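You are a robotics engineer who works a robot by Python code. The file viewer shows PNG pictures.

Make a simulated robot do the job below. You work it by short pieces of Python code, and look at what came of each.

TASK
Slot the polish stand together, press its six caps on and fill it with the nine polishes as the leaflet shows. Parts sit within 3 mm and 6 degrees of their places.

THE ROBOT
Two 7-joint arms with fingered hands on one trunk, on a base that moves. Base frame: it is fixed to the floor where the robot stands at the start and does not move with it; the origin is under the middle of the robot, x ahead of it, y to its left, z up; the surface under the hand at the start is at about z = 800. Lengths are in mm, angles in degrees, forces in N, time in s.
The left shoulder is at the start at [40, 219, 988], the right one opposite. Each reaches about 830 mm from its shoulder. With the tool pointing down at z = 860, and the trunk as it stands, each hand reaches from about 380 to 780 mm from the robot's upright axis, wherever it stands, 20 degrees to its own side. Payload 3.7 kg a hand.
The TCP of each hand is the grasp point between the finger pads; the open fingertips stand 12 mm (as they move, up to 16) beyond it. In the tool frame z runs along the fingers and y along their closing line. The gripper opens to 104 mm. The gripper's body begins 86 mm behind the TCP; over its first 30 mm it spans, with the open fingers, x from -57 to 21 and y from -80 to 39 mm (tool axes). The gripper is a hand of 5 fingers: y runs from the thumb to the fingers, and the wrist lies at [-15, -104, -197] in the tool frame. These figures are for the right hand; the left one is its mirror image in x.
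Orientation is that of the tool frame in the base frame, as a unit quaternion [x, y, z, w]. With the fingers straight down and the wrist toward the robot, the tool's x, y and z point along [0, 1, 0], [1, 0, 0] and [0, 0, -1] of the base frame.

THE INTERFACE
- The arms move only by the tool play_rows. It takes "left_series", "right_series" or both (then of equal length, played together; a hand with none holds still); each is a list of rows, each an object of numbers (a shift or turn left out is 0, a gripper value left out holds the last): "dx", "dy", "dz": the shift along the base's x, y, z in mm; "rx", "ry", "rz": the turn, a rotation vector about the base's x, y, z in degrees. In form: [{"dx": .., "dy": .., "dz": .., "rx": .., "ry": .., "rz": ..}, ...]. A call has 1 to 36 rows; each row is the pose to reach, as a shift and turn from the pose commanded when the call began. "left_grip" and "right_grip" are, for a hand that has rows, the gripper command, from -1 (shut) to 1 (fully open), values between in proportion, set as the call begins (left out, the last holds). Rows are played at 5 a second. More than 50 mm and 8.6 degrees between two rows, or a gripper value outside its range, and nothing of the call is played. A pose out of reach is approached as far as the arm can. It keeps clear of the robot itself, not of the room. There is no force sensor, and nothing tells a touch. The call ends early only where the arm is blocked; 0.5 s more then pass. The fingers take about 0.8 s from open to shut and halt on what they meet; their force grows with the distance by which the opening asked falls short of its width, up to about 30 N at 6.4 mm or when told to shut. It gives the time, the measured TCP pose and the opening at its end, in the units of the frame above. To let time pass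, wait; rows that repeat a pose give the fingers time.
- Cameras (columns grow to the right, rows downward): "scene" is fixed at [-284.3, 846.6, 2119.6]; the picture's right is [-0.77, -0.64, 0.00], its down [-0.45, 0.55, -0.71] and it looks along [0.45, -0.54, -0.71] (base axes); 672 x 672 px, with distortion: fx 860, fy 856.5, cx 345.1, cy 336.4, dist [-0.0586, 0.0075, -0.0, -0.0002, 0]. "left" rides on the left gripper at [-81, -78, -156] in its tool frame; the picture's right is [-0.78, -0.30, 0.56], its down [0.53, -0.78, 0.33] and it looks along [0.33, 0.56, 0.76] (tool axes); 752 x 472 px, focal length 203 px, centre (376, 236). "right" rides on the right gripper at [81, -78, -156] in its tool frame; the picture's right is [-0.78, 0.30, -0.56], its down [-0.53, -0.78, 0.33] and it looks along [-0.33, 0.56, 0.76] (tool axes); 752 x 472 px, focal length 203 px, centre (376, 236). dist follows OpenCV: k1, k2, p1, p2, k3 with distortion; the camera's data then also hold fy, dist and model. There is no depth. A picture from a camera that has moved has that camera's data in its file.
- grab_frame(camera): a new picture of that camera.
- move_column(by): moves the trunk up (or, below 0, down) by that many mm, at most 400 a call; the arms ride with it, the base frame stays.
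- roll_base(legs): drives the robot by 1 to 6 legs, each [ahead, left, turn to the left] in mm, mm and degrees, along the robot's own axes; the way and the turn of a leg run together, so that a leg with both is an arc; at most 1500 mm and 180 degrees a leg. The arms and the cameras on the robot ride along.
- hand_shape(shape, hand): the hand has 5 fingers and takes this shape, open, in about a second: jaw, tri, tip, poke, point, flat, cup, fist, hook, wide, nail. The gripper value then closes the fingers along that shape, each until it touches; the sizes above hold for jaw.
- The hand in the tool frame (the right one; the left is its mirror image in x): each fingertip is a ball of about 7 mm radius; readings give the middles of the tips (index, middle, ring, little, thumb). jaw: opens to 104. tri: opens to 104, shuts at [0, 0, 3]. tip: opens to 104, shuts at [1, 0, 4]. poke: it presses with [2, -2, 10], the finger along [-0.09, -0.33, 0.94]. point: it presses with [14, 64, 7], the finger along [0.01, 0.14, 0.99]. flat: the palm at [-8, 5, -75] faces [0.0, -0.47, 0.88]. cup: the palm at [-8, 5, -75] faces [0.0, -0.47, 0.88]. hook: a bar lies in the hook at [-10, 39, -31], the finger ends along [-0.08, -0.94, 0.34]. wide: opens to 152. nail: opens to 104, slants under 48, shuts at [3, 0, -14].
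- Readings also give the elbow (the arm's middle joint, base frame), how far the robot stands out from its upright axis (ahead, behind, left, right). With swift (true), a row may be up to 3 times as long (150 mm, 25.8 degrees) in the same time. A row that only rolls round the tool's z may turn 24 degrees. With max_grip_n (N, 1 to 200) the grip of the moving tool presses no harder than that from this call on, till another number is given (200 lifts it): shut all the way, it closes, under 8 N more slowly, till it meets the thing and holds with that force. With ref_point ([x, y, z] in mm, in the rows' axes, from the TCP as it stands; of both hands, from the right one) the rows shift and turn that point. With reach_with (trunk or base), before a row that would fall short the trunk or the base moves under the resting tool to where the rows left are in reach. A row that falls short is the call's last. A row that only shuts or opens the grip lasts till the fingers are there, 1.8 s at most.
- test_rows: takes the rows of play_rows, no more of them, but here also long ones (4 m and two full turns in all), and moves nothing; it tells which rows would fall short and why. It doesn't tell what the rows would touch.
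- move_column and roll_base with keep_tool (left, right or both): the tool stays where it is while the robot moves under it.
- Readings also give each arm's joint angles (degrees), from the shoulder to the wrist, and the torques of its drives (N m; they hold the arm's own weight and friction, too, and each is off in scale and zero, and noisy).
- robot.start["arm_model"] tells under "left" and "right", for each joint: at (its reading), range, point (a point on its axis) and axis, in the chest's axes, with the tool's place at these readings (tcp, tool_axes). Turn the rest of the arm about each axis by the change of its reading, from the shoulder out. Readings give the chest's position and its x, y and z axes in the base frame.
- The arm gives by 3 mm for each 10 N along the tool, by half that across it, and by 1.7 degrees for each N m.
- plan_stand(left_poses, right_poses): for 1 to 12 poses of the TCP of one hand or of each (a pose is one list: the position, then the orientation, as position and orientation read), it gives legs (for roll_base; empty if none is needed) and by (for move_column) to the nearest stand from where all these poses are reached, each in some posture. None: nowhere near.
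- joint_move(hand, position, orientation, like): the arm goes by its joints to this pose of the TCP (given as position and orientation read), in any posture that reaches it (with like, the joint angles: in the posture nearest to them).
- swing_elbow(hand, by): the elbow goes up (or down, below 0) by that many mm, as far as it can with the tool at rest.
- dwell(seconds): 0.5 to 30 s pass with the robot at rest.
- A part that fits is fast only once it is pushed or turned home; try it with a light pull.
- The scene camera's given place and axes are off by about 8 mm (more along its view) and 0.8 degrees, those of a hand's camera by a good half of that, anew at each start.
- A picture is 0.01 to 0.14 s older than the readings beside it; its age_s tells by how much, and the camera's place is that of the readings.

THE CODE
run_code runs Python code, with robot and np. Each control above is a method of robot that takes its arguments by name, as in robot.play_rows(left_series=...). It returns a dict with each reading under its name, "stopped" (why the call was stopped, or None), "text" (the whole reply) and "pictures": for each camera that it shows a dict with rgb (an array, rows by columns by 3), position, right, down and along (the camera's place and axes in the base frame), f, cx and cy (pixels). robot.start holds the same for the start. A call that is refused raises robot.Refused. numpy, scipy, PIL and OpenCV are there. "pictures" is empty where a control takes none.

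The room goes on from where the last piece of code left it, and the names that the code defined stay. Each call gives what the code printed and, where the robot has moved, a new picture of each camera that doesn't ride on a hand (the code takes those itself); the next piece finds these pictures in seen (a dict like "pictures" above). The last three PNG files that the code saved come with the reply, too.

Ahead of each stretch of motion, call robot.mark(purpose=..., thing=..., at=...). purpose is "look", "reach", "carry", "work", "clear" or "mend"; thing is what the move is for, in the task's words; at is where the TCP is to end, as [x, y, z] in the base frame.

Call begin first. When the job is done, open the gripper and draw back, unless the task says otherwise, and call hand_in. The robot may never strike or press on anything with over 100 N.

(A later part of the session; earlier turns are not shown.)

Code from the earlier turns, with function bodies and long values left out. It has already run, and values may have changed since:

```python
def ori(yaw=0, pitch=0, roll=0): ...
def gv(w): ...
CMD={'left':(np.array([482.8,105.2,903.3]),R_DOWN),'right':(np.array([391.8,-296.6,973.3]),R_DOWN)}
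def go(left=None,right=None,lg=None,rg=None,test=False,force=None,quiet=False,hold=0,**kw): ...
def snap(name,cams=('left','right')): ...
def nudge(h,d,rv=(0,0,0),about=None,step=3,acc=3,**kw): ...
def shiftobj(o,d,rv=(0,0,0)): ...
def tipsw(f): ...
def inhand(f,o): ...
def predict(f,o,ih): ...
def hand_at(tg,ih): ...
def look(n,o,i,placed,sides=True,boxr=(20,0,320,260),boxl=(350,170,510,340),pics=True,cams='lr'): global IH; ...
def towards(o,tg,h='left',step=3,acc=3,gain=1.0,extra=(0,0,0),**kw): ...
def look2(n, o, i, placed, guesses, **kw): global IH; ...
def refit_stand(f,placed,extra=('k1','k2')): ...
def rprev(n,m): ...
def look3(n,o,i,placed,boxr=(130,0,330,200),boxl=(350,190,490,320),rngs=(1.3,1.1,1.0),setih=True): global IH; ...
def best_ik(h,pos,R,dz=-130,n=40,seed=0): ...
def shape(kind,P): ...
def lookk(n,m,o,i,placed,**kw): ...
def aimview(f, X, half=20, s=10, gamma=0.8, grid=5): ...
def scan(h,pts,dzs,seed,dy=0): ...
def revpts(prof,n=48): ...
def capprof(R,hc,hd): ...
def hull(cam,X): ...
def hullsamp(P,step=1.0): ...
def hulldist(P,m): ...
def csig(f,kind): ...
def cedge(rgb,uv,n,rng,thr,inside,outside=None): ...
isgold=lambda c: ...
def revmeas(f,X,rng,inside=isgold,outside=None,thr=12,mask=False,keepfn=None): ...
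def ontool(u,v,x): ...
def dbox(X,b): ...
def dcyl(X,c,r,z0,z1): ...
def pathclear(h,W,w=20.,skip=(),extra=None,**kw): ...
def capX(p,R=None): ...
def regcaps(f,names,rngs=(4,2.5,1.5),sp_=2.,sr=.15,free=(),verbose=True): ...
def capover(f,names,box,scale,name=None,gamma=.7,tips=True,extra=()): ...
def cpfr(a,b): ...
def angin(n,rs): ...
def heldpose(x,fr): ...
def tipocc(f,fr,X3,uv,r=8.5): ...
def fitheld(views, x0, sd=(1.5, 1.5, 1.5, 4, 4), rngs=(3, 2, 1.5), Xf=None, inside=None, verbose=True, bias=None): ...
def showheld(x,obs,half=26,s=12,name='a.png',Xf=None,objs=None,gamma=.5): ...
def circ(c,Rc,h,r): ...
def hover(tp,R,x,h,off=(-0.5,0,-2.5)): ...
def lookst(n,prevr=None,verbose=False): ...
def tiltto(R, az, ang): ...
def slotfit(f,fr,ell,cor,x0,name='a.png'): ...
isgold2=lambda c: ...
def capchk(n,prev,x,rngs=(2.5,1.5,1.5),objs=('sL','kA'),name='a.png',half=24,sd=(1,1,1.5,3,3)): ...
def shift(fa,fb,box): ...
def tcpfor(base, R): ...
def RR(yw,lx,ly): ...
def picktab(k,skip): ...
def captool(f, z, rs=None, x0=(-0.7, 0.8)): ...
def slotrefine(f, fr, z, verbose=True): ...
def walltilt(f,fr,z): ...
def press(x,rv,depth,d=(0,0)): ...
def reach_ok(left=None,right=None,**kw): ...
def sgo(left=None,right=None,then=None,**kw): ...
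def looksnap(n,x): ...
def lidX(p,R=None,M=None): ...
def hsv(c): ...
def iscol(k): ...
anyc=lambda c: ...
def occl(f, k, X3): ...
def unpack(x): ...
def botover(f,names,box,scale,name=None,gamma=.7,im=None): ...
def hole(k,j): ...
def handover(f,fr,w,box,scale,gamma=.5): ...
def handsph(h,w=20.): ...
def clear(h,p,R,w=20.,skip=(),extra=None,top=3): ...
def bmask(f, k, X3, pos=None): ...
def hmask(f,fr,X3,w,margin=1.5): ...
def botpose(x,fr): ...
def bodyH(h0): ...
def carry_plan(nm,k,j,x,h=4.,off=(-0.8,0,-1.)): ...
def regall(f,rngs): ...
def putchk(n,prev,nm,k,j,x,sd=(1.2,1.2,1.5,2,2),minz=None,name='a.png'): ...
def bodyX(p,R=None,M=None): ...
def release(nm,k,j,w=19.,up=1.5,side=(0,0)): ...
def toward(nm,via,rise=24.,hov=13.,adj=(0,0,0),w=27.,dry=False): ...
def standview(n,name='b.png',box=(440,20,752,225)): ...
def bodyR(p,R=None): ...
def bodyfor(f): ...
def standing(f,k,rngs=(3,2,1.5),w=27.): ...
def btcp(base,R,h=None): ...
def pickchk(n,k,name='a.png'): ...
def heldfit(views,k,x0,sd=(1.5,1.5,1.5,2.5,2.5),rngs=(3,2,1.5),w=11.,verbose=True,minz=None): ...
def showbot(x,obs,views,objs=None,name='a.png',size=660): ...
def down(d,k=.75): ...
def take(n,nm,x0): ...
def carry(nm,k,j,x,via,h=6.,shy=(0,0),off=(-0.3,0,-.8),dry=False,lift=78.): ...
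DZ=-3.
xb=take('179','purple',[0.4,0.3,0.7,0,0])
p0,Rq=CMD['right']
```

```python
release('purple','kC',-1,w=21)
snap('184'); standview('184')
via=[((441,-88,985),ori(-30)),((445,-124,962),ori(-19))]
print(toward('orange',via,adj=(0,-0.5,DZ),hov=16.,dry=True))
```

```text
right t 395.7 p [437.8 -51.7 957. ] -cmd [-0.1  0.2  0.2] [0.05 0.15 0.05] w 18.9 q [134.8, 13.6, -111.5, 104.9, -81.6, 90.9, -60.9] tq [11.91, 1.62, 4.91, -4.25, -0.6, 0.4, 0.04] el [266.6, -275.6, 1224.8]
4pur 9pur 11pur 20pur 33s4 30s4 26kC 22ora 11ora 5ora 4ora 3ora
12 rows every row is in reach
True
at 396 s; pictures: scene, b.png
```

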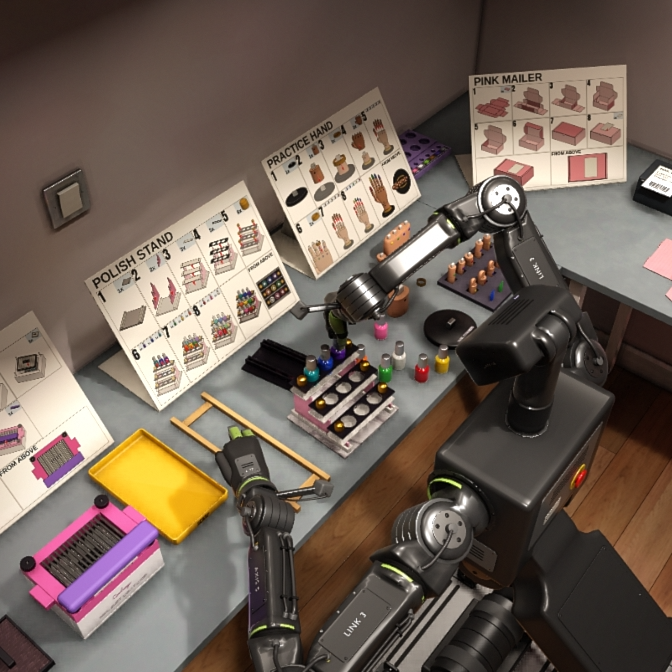

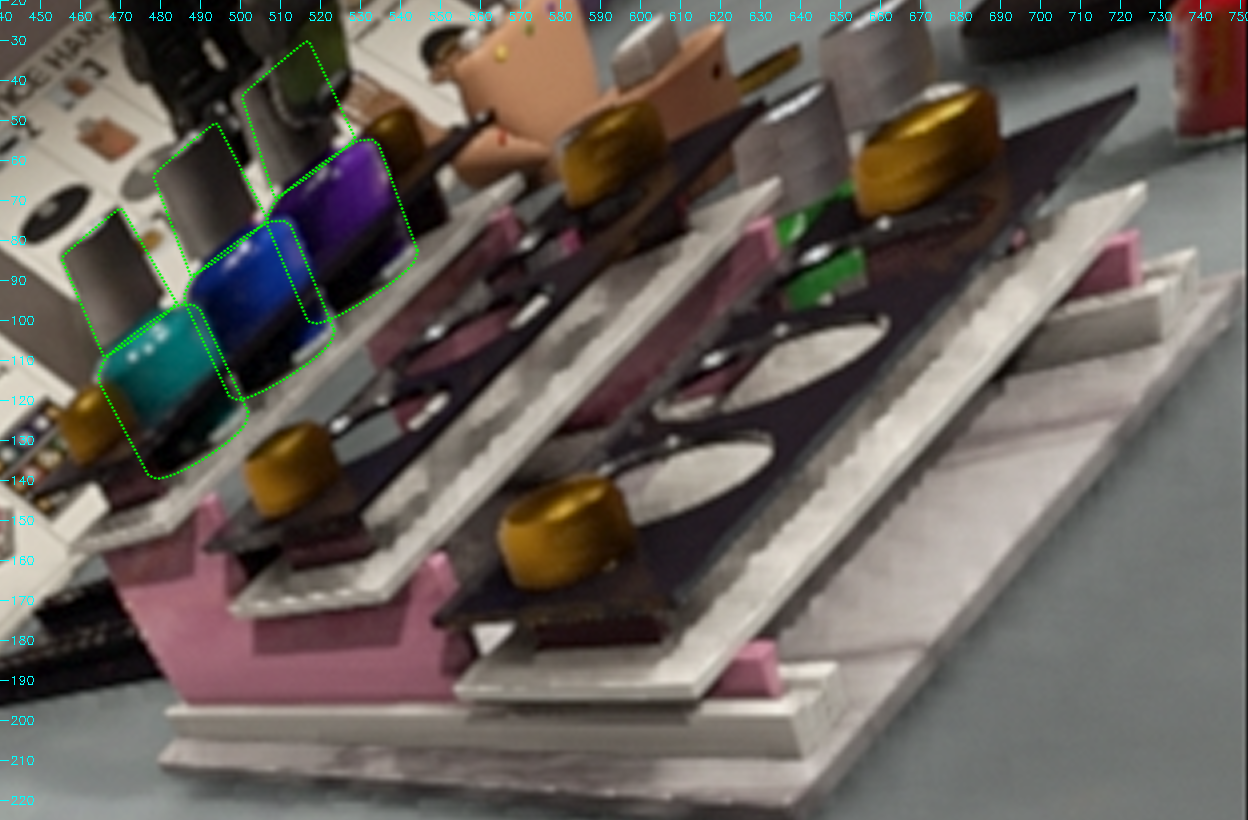

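```python
W,th=toward('orange',via,adj=(0,-0.5,DZ),hov=16.)
sgo(right=W,then=th,rg=gv(27))
d=pickchk('185','orange')
```

```text
4pur 9pur 11pur 20pur 33s4 30s4 26kC 22ora 11ora 5ora 4ora 3ora
12 rows every row is in reach
right t 398.2 p [ 445.8 -131.5  878.3] -cmd [ 1.  -0.7  0.7] [0.   0.   0.19] w 28.7 q [127.8, 35.3, -118.6, 123.9, -104.9, 74.9, -77.4] tq [11.77, -2.59, 5.3, -3.52, -0.55, 0.2, 0.02] el [259.5, -387.6, 1165.6]
orange seen at [ 444.8 -130.4] vs [ 445.3 -130.7] [31, 38] grip point in tool [ 0.7 -0.7 16.8] move [ -0.9   1.3 -13.3]
at 398 s; pictures: scene, a.png
```

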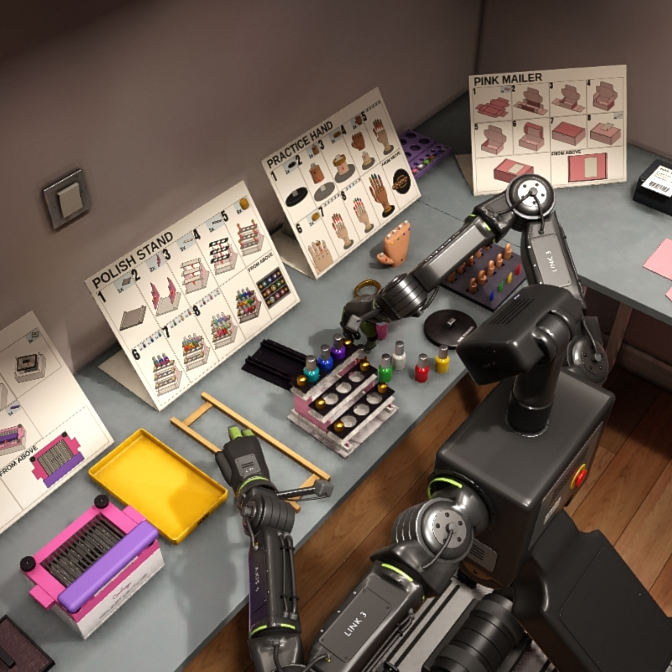

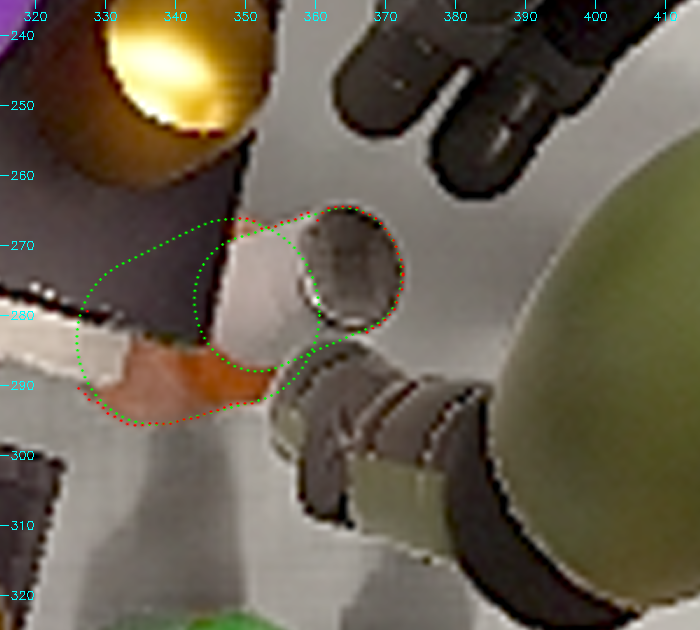

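```python
down(np.array([d[0],0.4,d[2]+DZ]),k=.8)
d=pickchk('186','orange')
```

```text
right t 399.4 p [ 444.1 -128.   860.8] -cmd [-0.   2.5 -0.5] [0.   0.   0.03] w 28.7 q [125.9, 34.7, -119.5, 124.7, -107.6, 74.5, -74.9] tq [11.71, -2.06, 5.14, -2.87, -0.74, 0.17, 0.08] el [265.7, -384.9, 1162.6]
orange seen at [ 445.  -128.5] vs [ 445.3 -130.7] [20, 47] grip point in tool [-1.   0.9  1.6] move [ 0.2 -0.8  2. ]
at 399 s; pictures: scene, a.png
```

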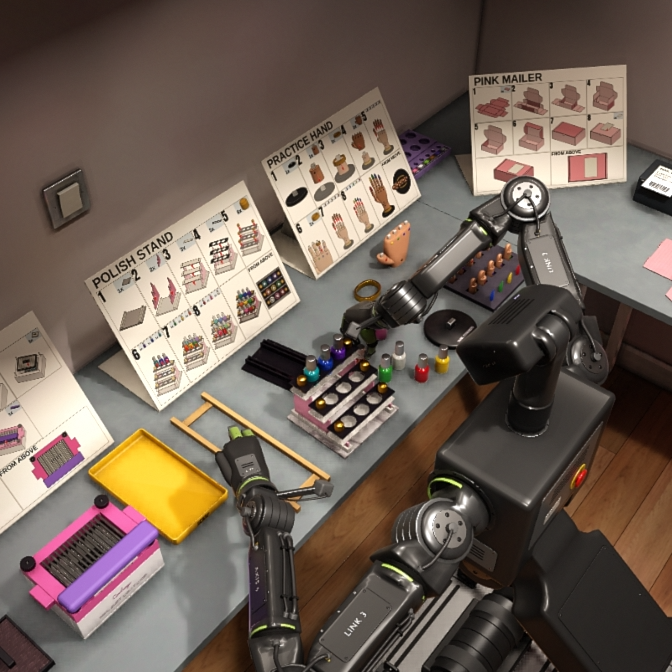

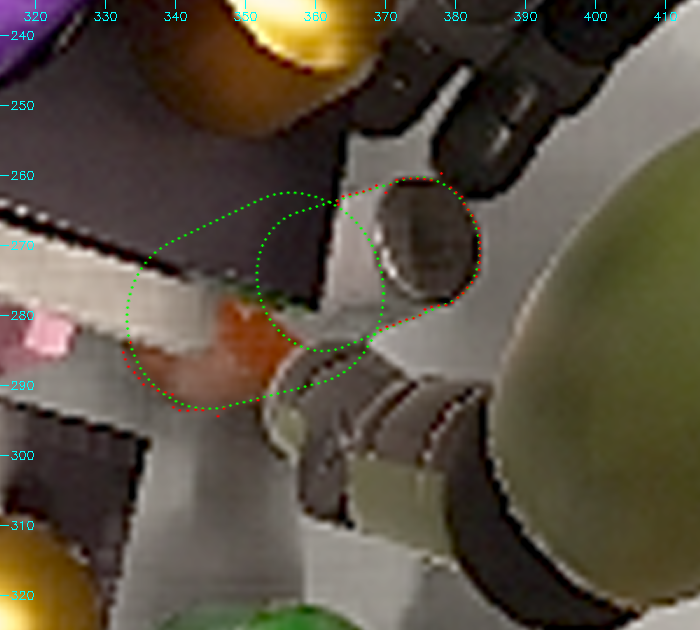

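```python
xb=take('187','orange',[-0.3,0.7,1.0,0,0])
via=[((424,-122,968),ori(-27)),((399,-78,987),ori(-42)),((392,-22,987),ori(-56))]
print(carry('orange','kB',1,xb,via,h=8,shy=(0,-1.5),dry=True))
```

```text
right t 401.4 p [ 444.8 -129.7  860.9] -cmd [ 0.7  0.8 -0.4] [0.   0.   0.03] w 12.9 q [125.8, 34.7, -119.6, 124.7, -107.7, 74.5, -74.9] tq [11.91, -2.16, 5.51, -3.14, -0.55, 0.11, 0.1] el [267.8, -387.1, 1158.6]
  tips [[8.1, 11.2, 3.4], [-9.3, 11.0, 4.2], [-24.8, -6.8, -63.1], [-35.9, -7.8, -69.4], [-0.1, -13.8, 2.3]]
[('r187', 'bodyR', 26), ('r187', 'lidX', 26)] res 0.28 x [-1.48  1.7   0.63  2.59  2.16]
15kC 17kC 20kC 24kC 23wC 20kC 13kC 0kC 10kC 15kC 17kC 16kC 14kC 7s3 3kB
17 rows every row is in reach
True
at 401 s; pictures: scene, c.png
```

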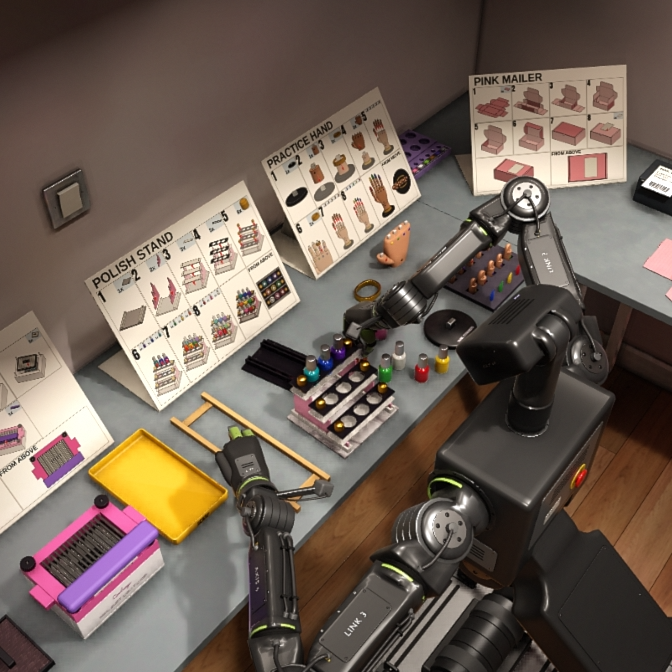

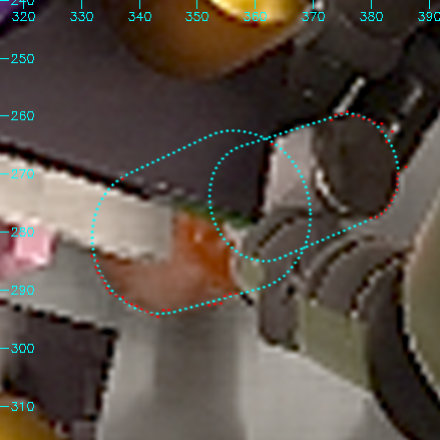

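```python
xb=np.array([-0.8,1.0,0.8,0.8,0.7])
via=[((424,-136,968),ori(-26)),((397,-108,987),ori(-39)),((391,-30,987),ori(-55))]
print(carry('orange','kB',1,xb,via,h=9,shy=(0,-1.5),dry=True))
```

```text
15kC 17kC 20kC 24kC 24wC 28kC 26kC 15kC 13kC 16kC 18kC 17kC 14kC 6s3 5kB
17 rows every row is in reach
True
at 401 s; pictures: scene
```

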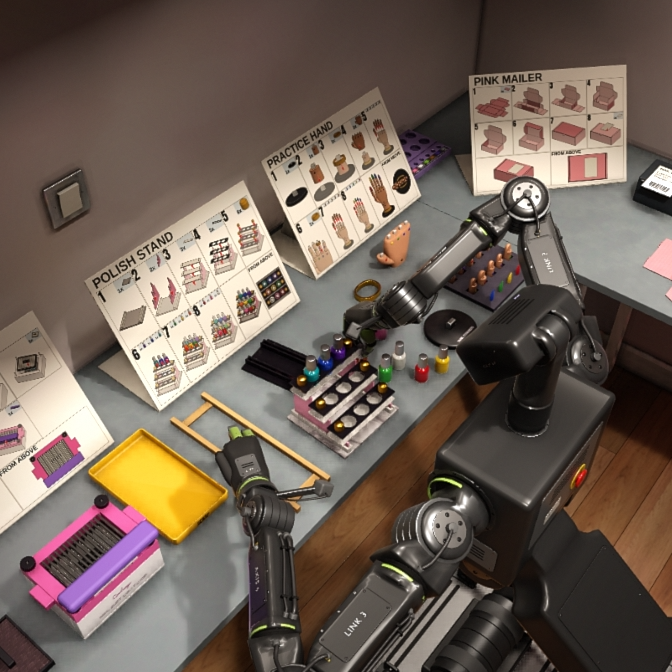

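```python
carry('orange','kB',1,xb,via,h=9,shy=(0,-1.5))
x2=putchk('188',None,'orange','kB',1,xb,sd=(1.2,1.2,1.5,2,2),minz=887.)
```

```text
15kC 17kC 20kC 24kC 24wC 28kC 26kC 15kC 13kC 16kC 18kC 17kC 14kC 6s3 5kB
17 rows every row is in reach
right t 405.0 p [396.6  26.6 954.3] -cmd [ 0.4  1.5 -1.8] [0.08 0.14 0.13] w 10.8 q [130.4, -4.5, -104.7, 88.8, -69.3, 107.1, -36.1] tq [11.96, 3.99, 4.36, -4.13, -0.36, 0.57, 0.15] el [284.4, -175.0, 1211.2]
fr r [-1.12, -0.29, -1.75, 0.12, -0.4, 0.03] l [0.53, -0.54, -0.45, -0.04, 0.02, 0.03] off [-0.28  1.01 -1.06]
[('r188', 'bodyR', 53), ('r188', 'lidX', 35), ('l188', 'bodyX', 79), ('l188', 'lidX', 26)] res 0.47 x [-0.58  0.29 -0.1   0.55 -0.28]
base - hole [ 0.43 -0.5   8.74] axis [-0.011 -0.018  1.   ]
base - hole [-0.5  -0.48  9.63] axis [ 0.002 -0.006  1.   ]
at 405 s; pictures: scene, a.png
```

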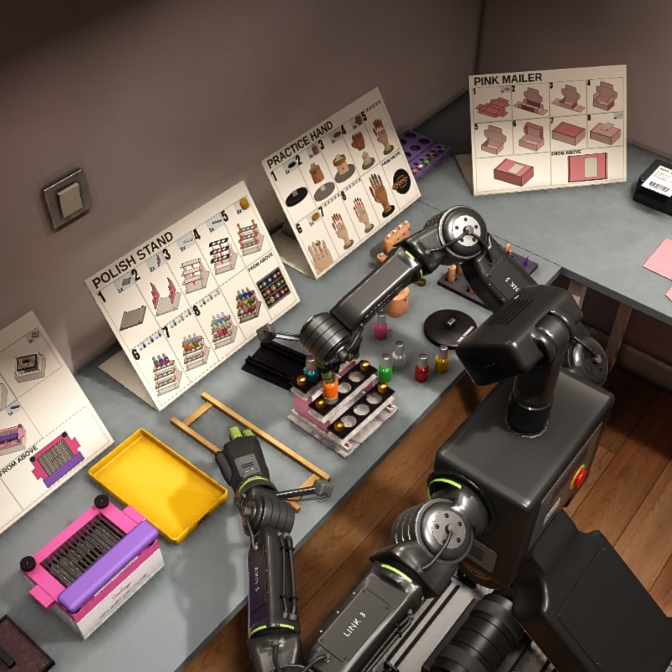

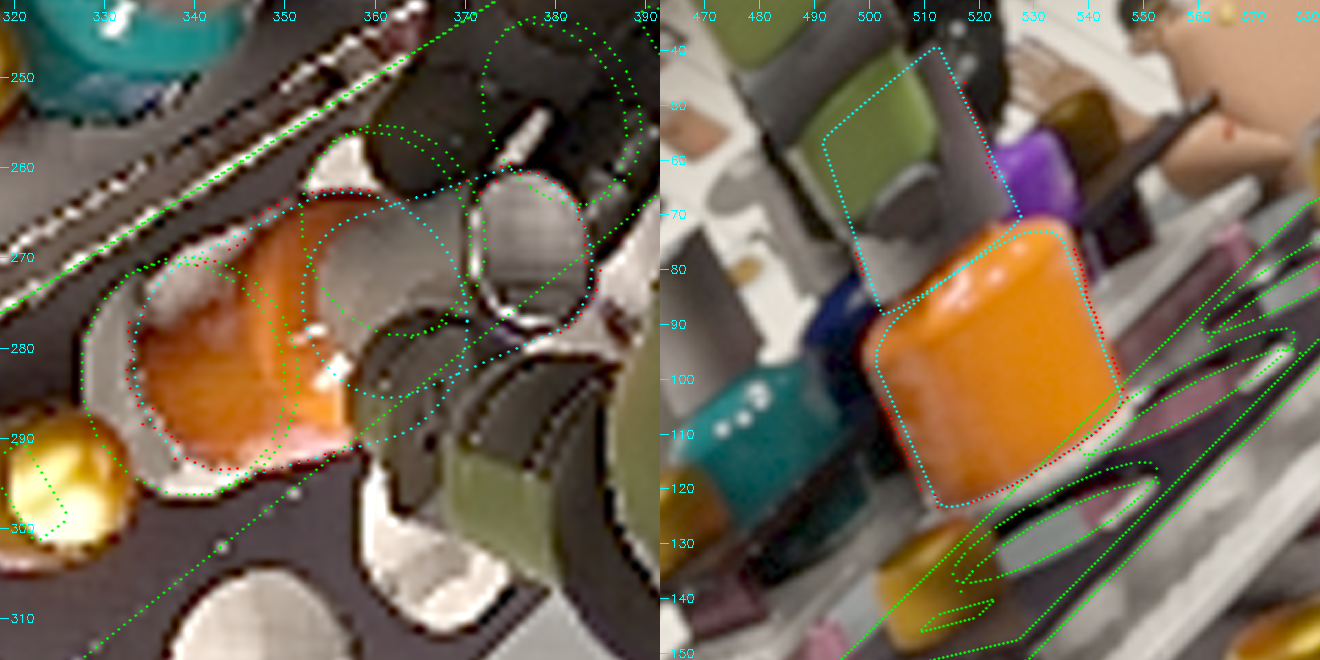

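```python
p0,Rq=CMD['right']
go(right=[(p0+[0.2,0.2,-7],Rq,4),(p0+[0.2,0.2,-13.0],Rq,3)],acc=3)
x3=putchk('189','188','orange','kB',1,x2,sd=(.7,.7,1.5,1.,1.),minz=887.)
```

```text
right t 406.6 p [397.5  25.6 942.3] -cmd [ 1.1  0.3 -0.8] [0.08 0.14 0.13] w 10.8 q [124.0, -3.4, -99.9, 89.8, -74.9, 111.6, -33.1] tq [12.83, 2.7, 4.73, -3.75, -0.33, 0.68, 0.08] el [303.6, -179.3, 1178.8]
fr r [-1.83, -0.03, 0.32, 0.05, -0.39, 0.01] l [0.55, -0.49, -0.59, -0.07, 0.02, 0.01] off [ 0.28  0.44 -0.99]
[('r189', 'bodyR', 17), ('r189', 'lidX', 32), ('l189', 'bodyX', 35), ('l189', 'lidX', 23)] res 0.34 x [-0.44 -0.68 -1.77 -0.49 -1.08]
base - hole [ 0.32 -0.81 -3.3 ] axis [ 0.001 -0.007  1.   ]
base - hole [-0.25 -1.26 -1.63] axis [0.005 0.016 1.   ]
at 407 s; pictures: scene, a.png
```

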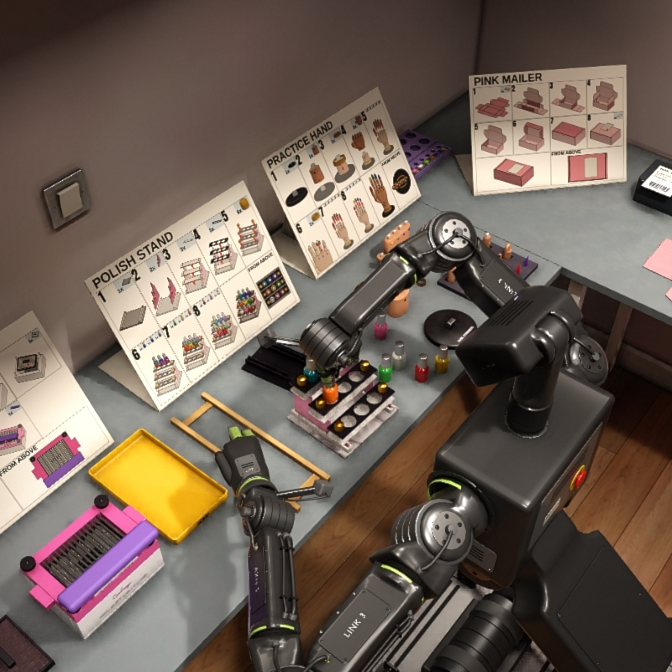

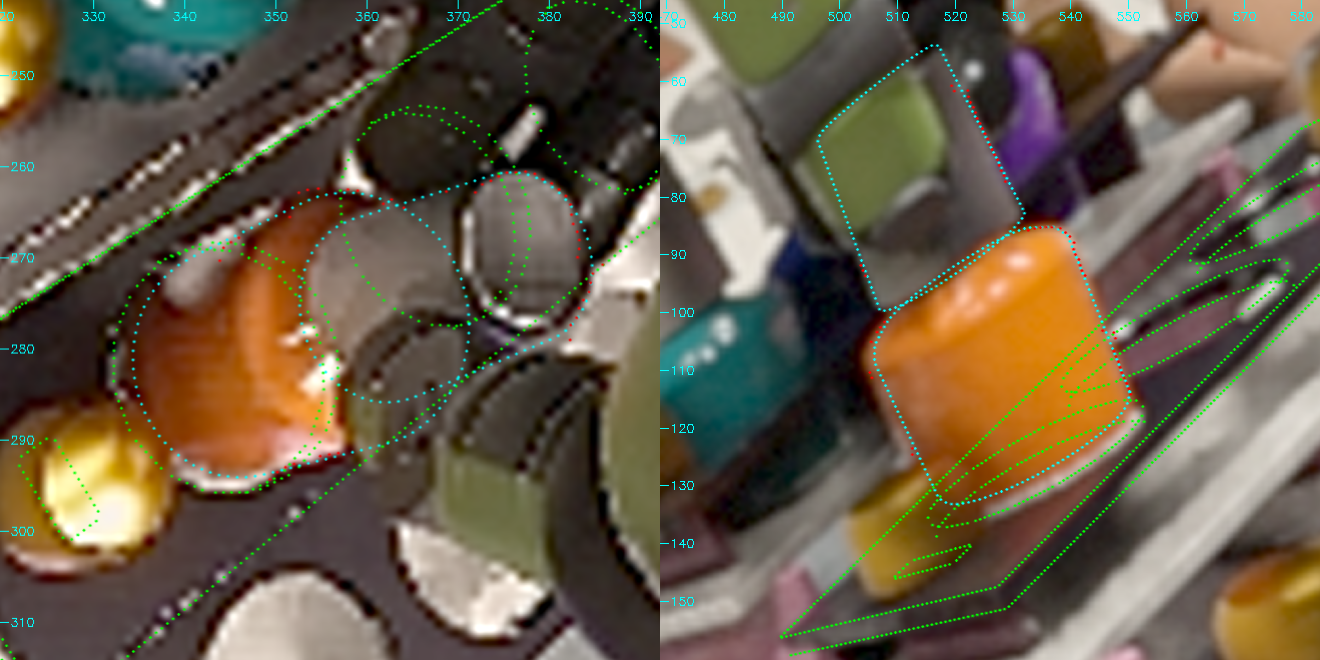

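```python
p0,Rq=CMD['right']
go(right=[(p0+[-0.1,0.3,-8],Rq,4),(p0+[-0.2,0.5,-16.0],Rq,4)],acc=3)
x4=putchk('190','189','orange','kB',1,x2,sd=(.7,.7,1.5,1.,1.),minz=888.)
```

```text
right t 407.9 p [396.   26.  926.3] -cmd [-0.2  0.2 -0.8] [-0.14  0.08  0.24] w 10.8 q [122.7, -3.5, -100.8, 91.5, -75.7, 110.3, -31.3] tq [11.58, 3.31, 4.79, -3.64, -0.12, 0.53, 0.08] el [308.5, -179.3, 1174.1]
fr r [0.08, 1.53, -2.18, -0.36, -0.25, -0.11] l [0.77, -0.55, -0.63, -0.05, 0.07, 0.02] off [-0.44  0.34 -1.11]
[('r190', 'lidX', 32), ('l190', 'bodyX', 11), ('l190', 'lidX', 27)] res 0.24 x [-1.43  0.46 -0.29  0.87 -0.56]
base - hole [ -0.75  -0.81 -19.42] axis [0.004 0.    1.   ]
base - hole [ -1.84  -1.21 -19.23] axis [ 0.011 -0.003  1.   ]
at 408 s; pictures: scene, a.png
```

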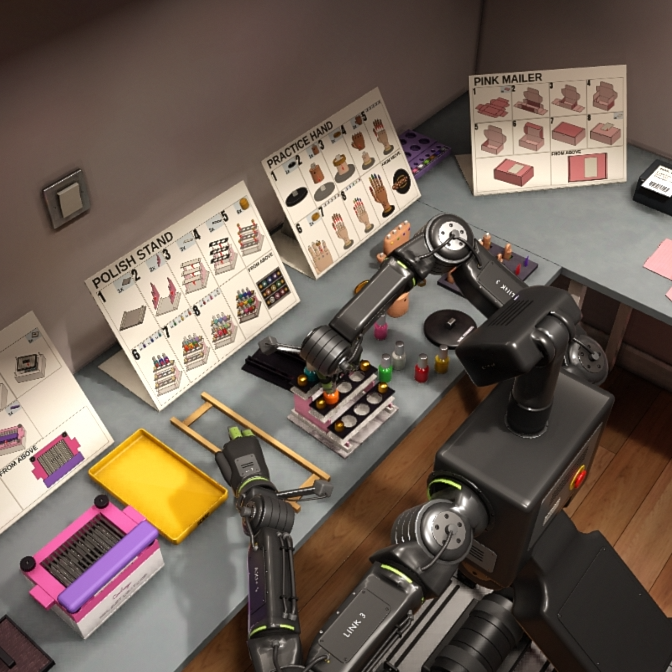

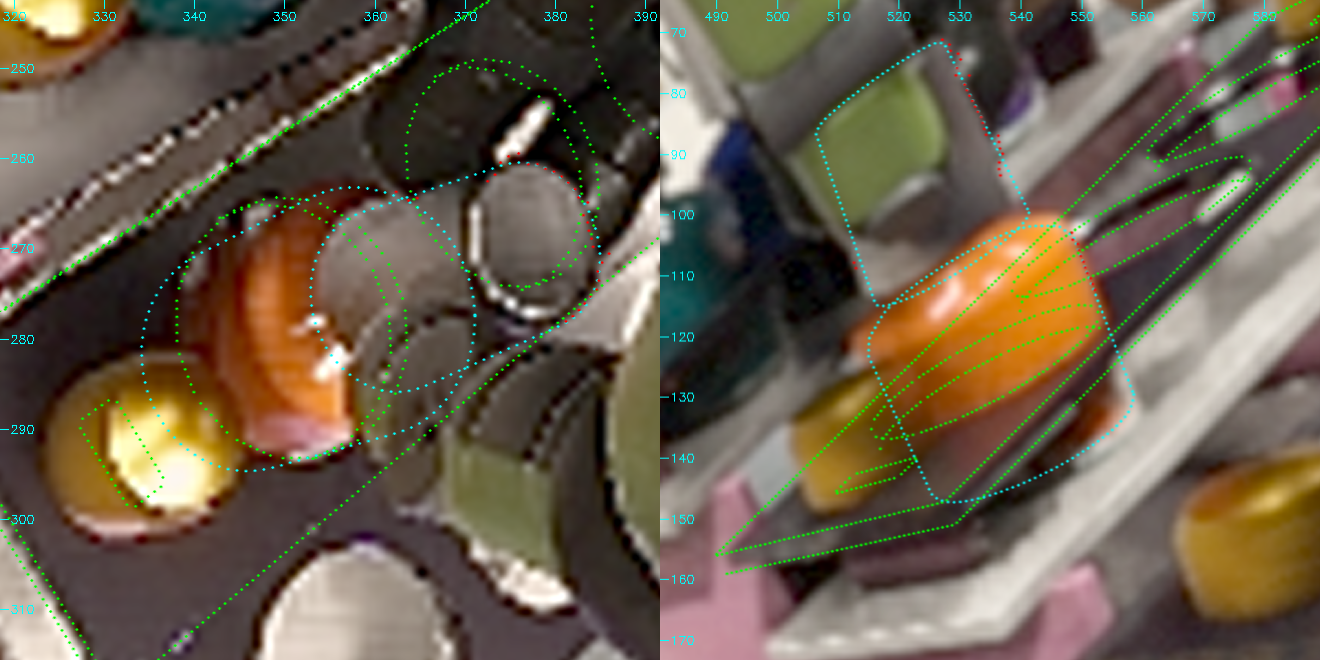

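```python
release('orange','kB',1,w=19,up=-0.3)
snap('191'); standview('191')
via=[((385,5,978),ori(-63)),((355,-90,965),ori(-70)),((325,-195,945),ori(-79))]
print(toward('yellow',via,rise=30.,adj=(0,-1,DZ),hov=16.,w=27.,dry=True))
```

```text
right t 409.2 p [396.   25.9 926.2] -cmd [-0.2  0.1 -0.6] [-0.03  0.11  0.02] w 20.8 q [122.7, -3.5, -100.8, 91.4, -75.6, 110.3, -31.4] tq [12.43, 3.12, 4.92, -3.6, -0.33, 0.64, 0.07] el [308.5, -179.3, 1174.1]
4ora 10blu 12blu 23blu 32pur 53pur 63s5 77red 68red 54yel 39yel 20yel 10yel 4yel 3yel 2yel
16 rows every row is in reach
True
at 409 s; pictures: scene, b.png
```

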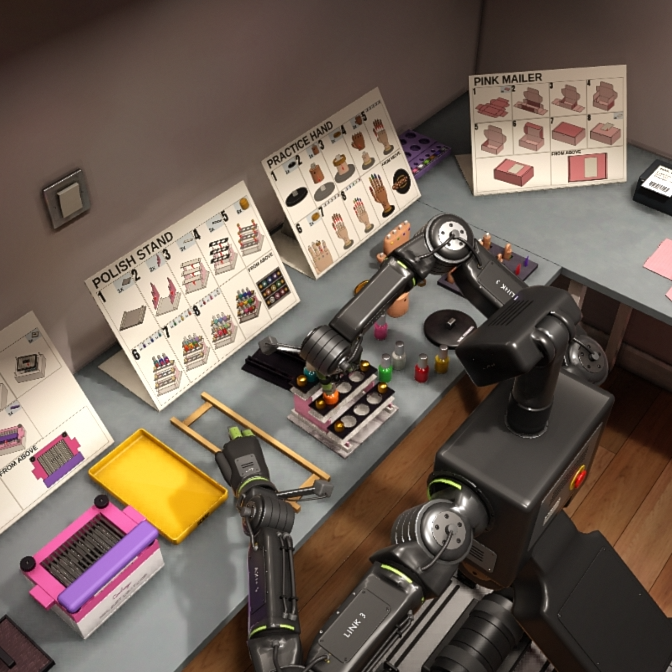

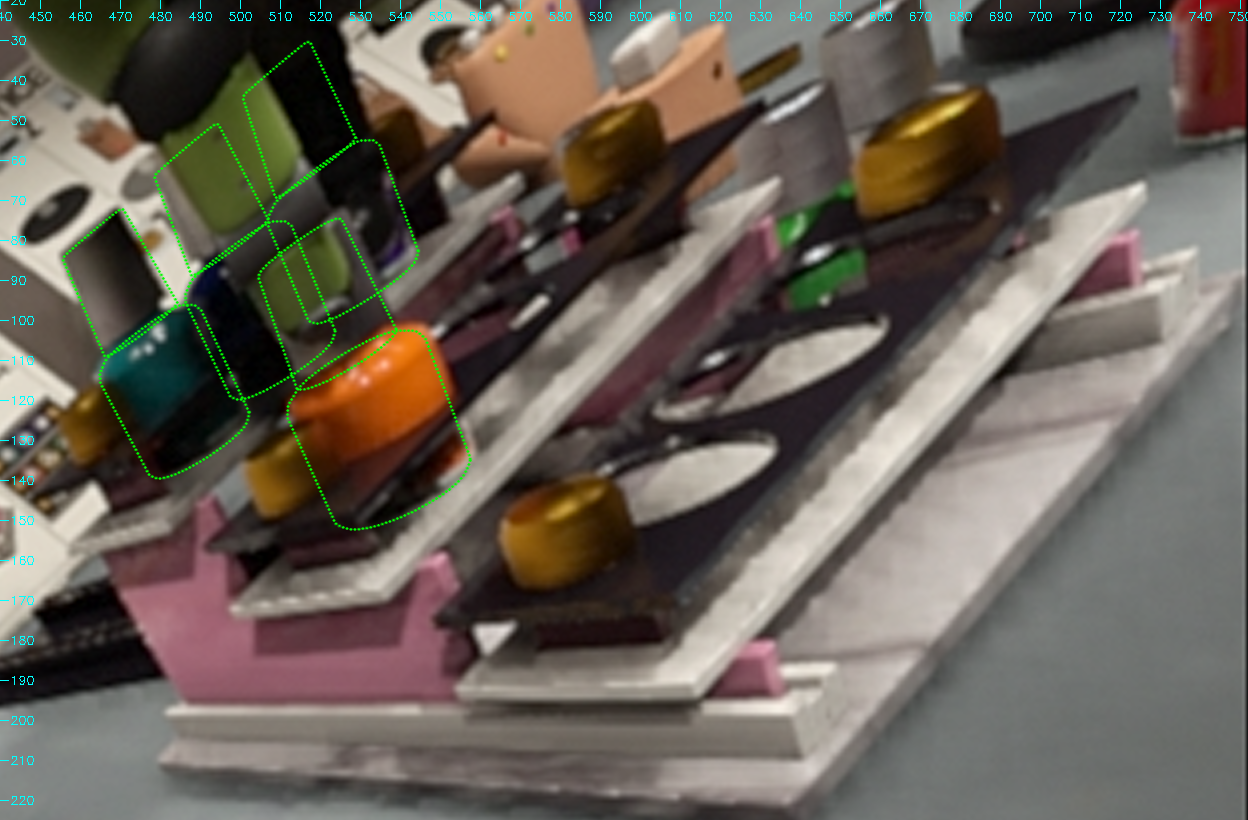

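```python
print(clear('right',*CMD['right'],27.,top=4))
W,th=toward('yellow',via,rise=30.,adj=(0,-1,DZ),hov=16.,w=27.)
sgo(right=W,then=th,rg=gv(26))
d=pickchk('192','yellow'); standview('192')
```

```text
[(3.3, 'orange', [0, -22, 3]), (3.8, 'blue', [10, 37, -33]), (3.9, 'kC', [8, 21, 4]), (9.0, 'teal', [9, 25, -3])]
4ora 10blu 12blu 23blu 32pur 53pur 63s5 77red 68red 54yel 39yel 20yel 10yel 4yel 3yel 2yel
16 rows every row is in reach
right t 413.1 p [ 314.8 -232.9  876.1] -cmd [ 1.5  2.  -1.5] [0.1  0.24 0.15] w 27.9 q [140.8, 34.6, -128.4, 135.7, -72.8, 95.8, -16.4] tq [8.78, -3.49, 4.15, -2.9, -0.11, 0.73, 0.08] el [220.8, -385.7, 1208.8]
yellow seen at [ 312.9 -234.8] vs [ 313.  -234.4] [60, 42] grip point in tool [-0.4  1.2 15.8] move [ -0.   -0.7 -12.3]
at 413 s; pictures: scene, a.png, b.png
```

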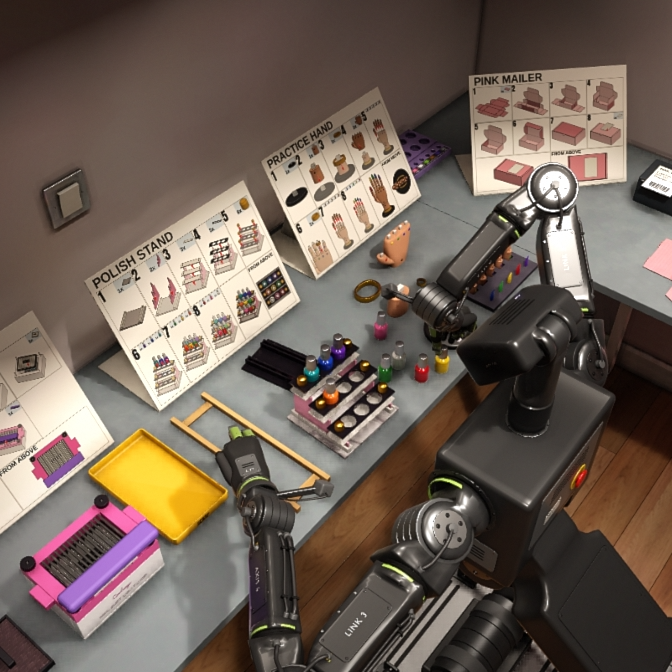

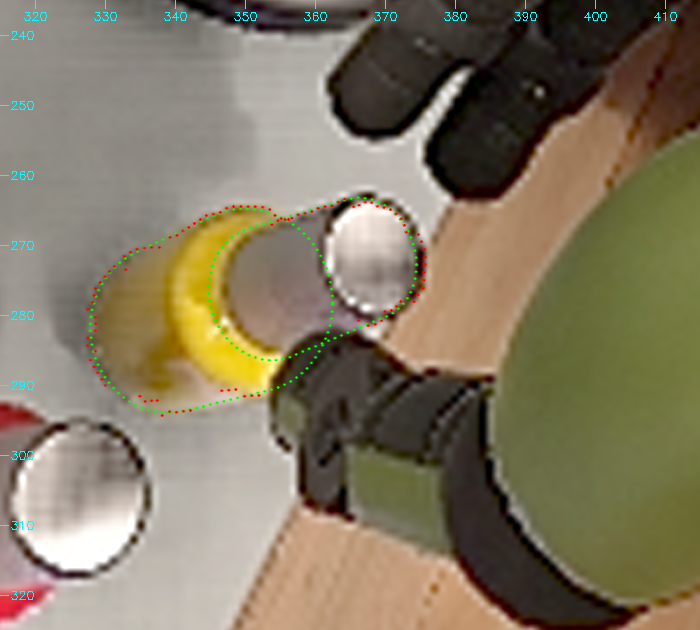

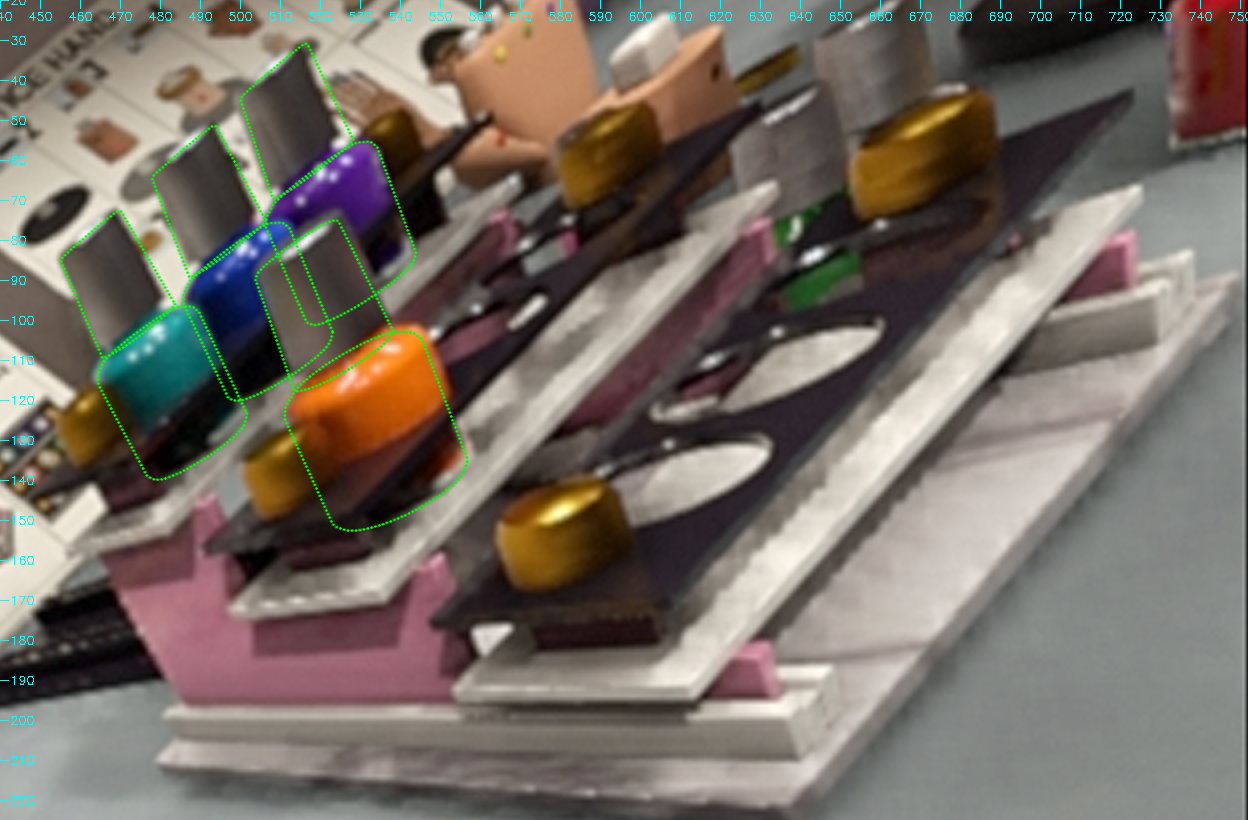

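```python
down(np.array([d[0],d[1],d[2]+DZ+0.3]),k=.6)
d=pickchk('193','yellow')
```

```text
right t 414.4 p [ 312.7 -234.9  861.5] -cmd [-0.6  0.4 -1.1] [0.1  0.24 0.15] w 27.9 q [139.6, 33.8, -130.3, 136.6, -74.8, 93.7, -14.8] tq [8.59, -3.4, 3.32, -3.05, -0.21, 0.62, 0.07] el [226.6, -385.3, 1207.1]
yellow seen at [ 312.5 -235.4] vs [ 313.  -234.4] [41, 50] grip point in tool [-0.6  0.4  2. ] move [-0.3  0.   1.5]
at 414 s; pictures: scene, a.png
```

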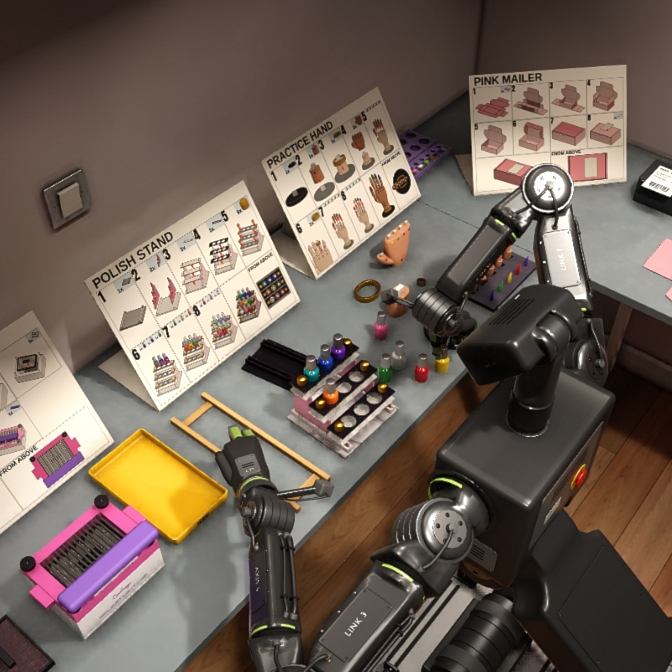

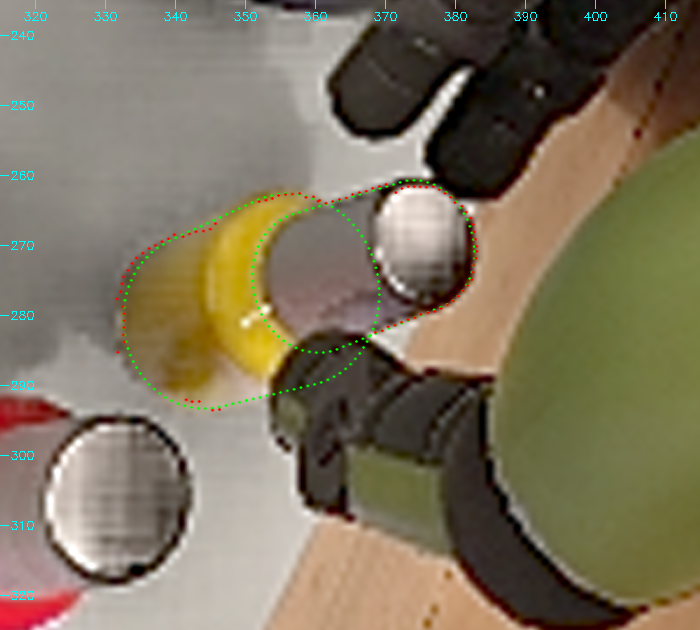

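```python
xb=take('194','yellow',[-0.1,0.4,1.0,0,0])
via=[((335,-185,970),ori(-75)),((372,-95,987),ori(-64)),((386,-45,987),ori(-59))]
print(carry('yellow','kB',0,xb,via,h=8,dry=True))
```

```text
right t 416.3 p [ 314.6 -235.5  861.2] -cmd [ 1.3 -0.2 -1.4] [0.1  0.24 0.15] w 11.3 q [139.5, 33.7, -130.4, 136.6, -74.9, 93.6, -14.8] tq [9.1, -3.06, 4.11, -2.71, -0.07, 0.73, 0.12] el [228.0, -384.4, 1205.1]
  tips [[8.6, 8.9, 3.7], [-8.3, 12.2, 3.9], [-25.5, -7.1, -63.2], [-35.5, -7.1, -68.4], [-0.3, -15.5, 3.0]]
[('r194', 'bodyR', 68), ('r194', 'lidX', 31)] res 0.35 x [-1.66  0.04  1.84  0.31  1.87]
18red 21red 23red 26red 25red 28red 44red 43s5 22s5 23kC 18kC 13kC 11ora 5kB
16 rows every row is in reach
True
at 416 s; pictures: scene, c.png
```

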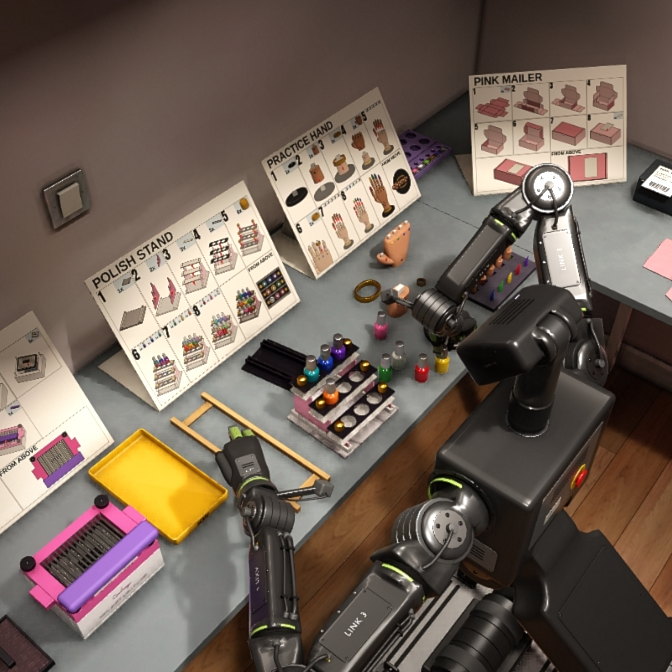

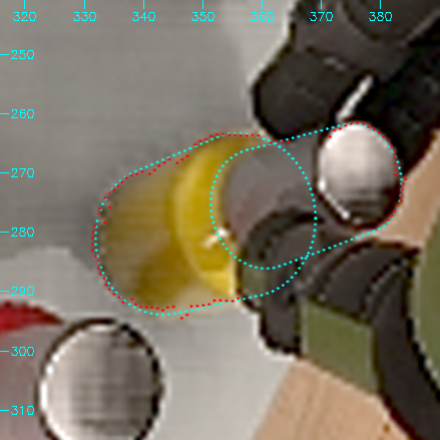

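```python
xb=np.array([-0.6,0.2,0.6,0.2,0.5])
carry('yellow','kB',0,xb,via,h=6)
x2=putchk('195','188','yellow','kB',0,xb,sd=(1.2,1.2,1.5,2,2),minz=887.)
```

```text
18red 21red 23red 26red 25red 28red 44red 42s5 22s5 23kC 17kC 13kC 9kB 1kB
16 rows every row is in reach
right t 419.6 p [395.   -9.  954.2] -cmd [0.3 2.5 1.3] [-0.03  0.11  0.1 ] w 12.4 q [137.7, 0.9, -111.5, 98.2, -67.0, 97.6, -41.3] tq [11.31, 3.93, 3.49, -4.5, -0.51, 0.49, 0.15] el [257.5, -205.0, 1237.9]
fr r [-1.2, 0.3, 0.87, -0.03, -0.41, -0.06] l [0.6, -0.42, -0.56, -0.06, 0.02, 0.01] off [ 0.2   1.7  -0.04]
[('r195', 'bodyR', 25), ('r195', 'lidX', 32), ('l195', 'bodyX', 71), ('l195', 'lidX', 18)] res 0.39 x [-0.82 -0.95 -0.12  0.36 -1.53]
base - hole [0.85 1.78 6.76] axis [-0.011 -0.009  1.   ]
base - hole [-1.84  1.62  7.49] axis [0.02  0.008 1.   ]
at 420 s; pictures: scene, a.png
```

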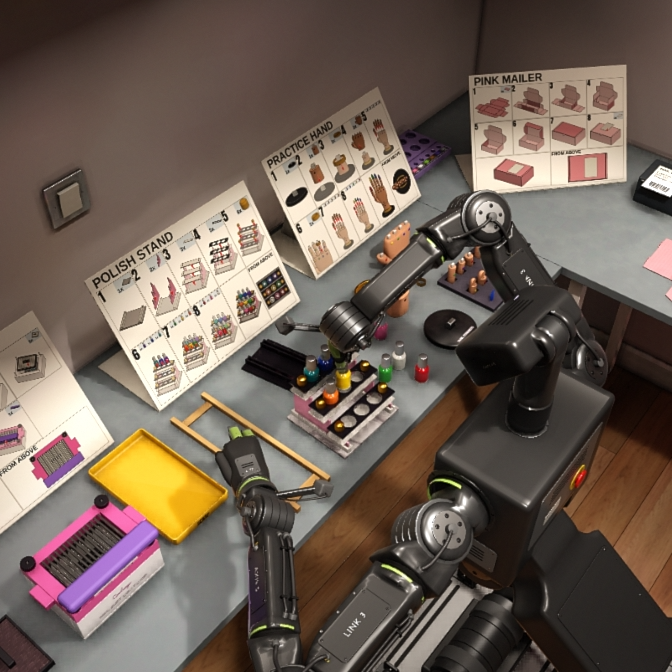

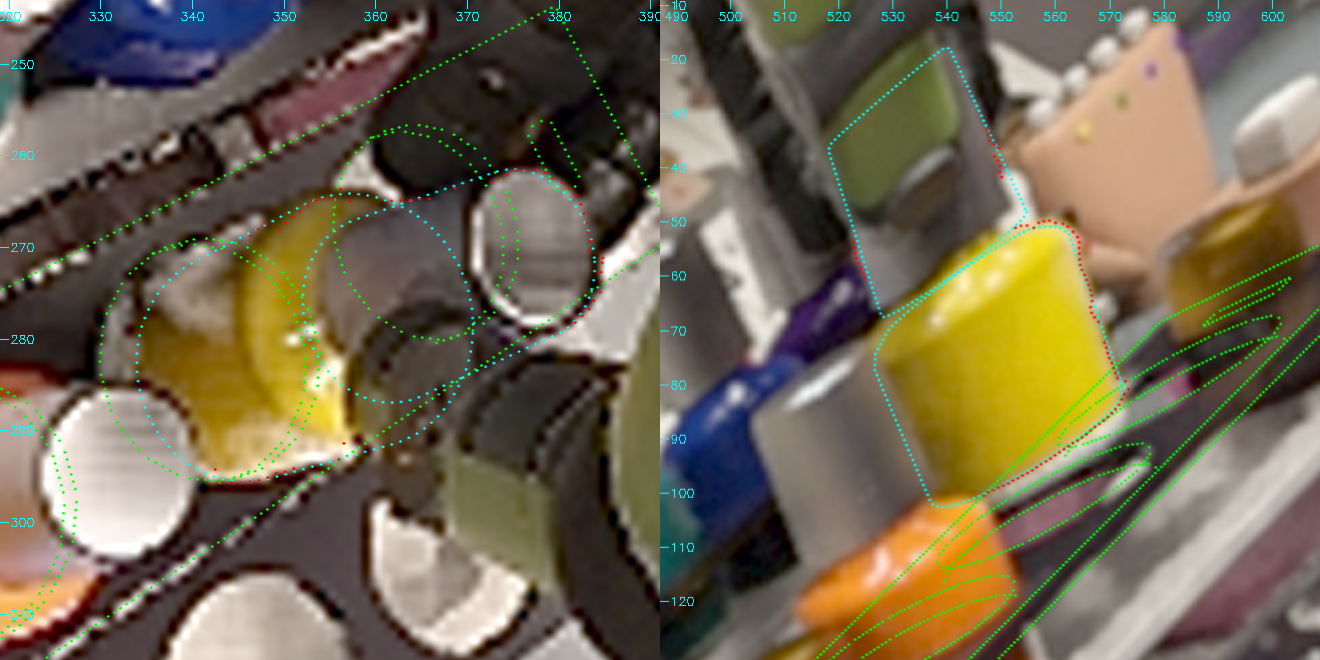

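```python
p0,Rq=CMD['right']
go(right=[(p0+[0.7,-0.7,-2.5],Rq,3),(p0+[0.8,-0.8,-4.0],Rq,2)],acc=3)
x3=putchk('196','195','yellow','kB',0,x2,sd=(1,1,1.5,1.5,1.5),minz=887.)
```

```text
right t 420.9 p [397.2 -11.2 950. ] -cmd [1.7 1.1 1.1] [ 0.22  0.07 -0.12] w 12.4 q [137.2, 1.0, -111.8, 98.7, -67.4, 97.1, -40.9] tq [11.28, 3.09, 4.01, -4.94, -0.47, 0.58, 0.07] el [259.0, -204.6, 1236.5]
fr r [-0.69, -0.43, -0.3, 0.1, -0.29, -0.03] l [0.54, -0.49, -0.65, -0.07, 0.01, 0.01] off [ 0.61  1.2  -0.95]
[('r196', 'bodyR', 17), ('r196', 'lidX', 33), ('l196', 'bodyX', 63), ('l196', 'lidX', 17)] res 0.32 x [-0.99 -1.05 -0.28  0.55 -1.05]
base - hole [-0.71  0.52  2.59] axis [0.021 0.004 1.   ]
base - hole [-0.6   0.96  2.74] axis [ 0.016 -0.003  1.   ]
at 421 s; pictures: scene, a.png
```

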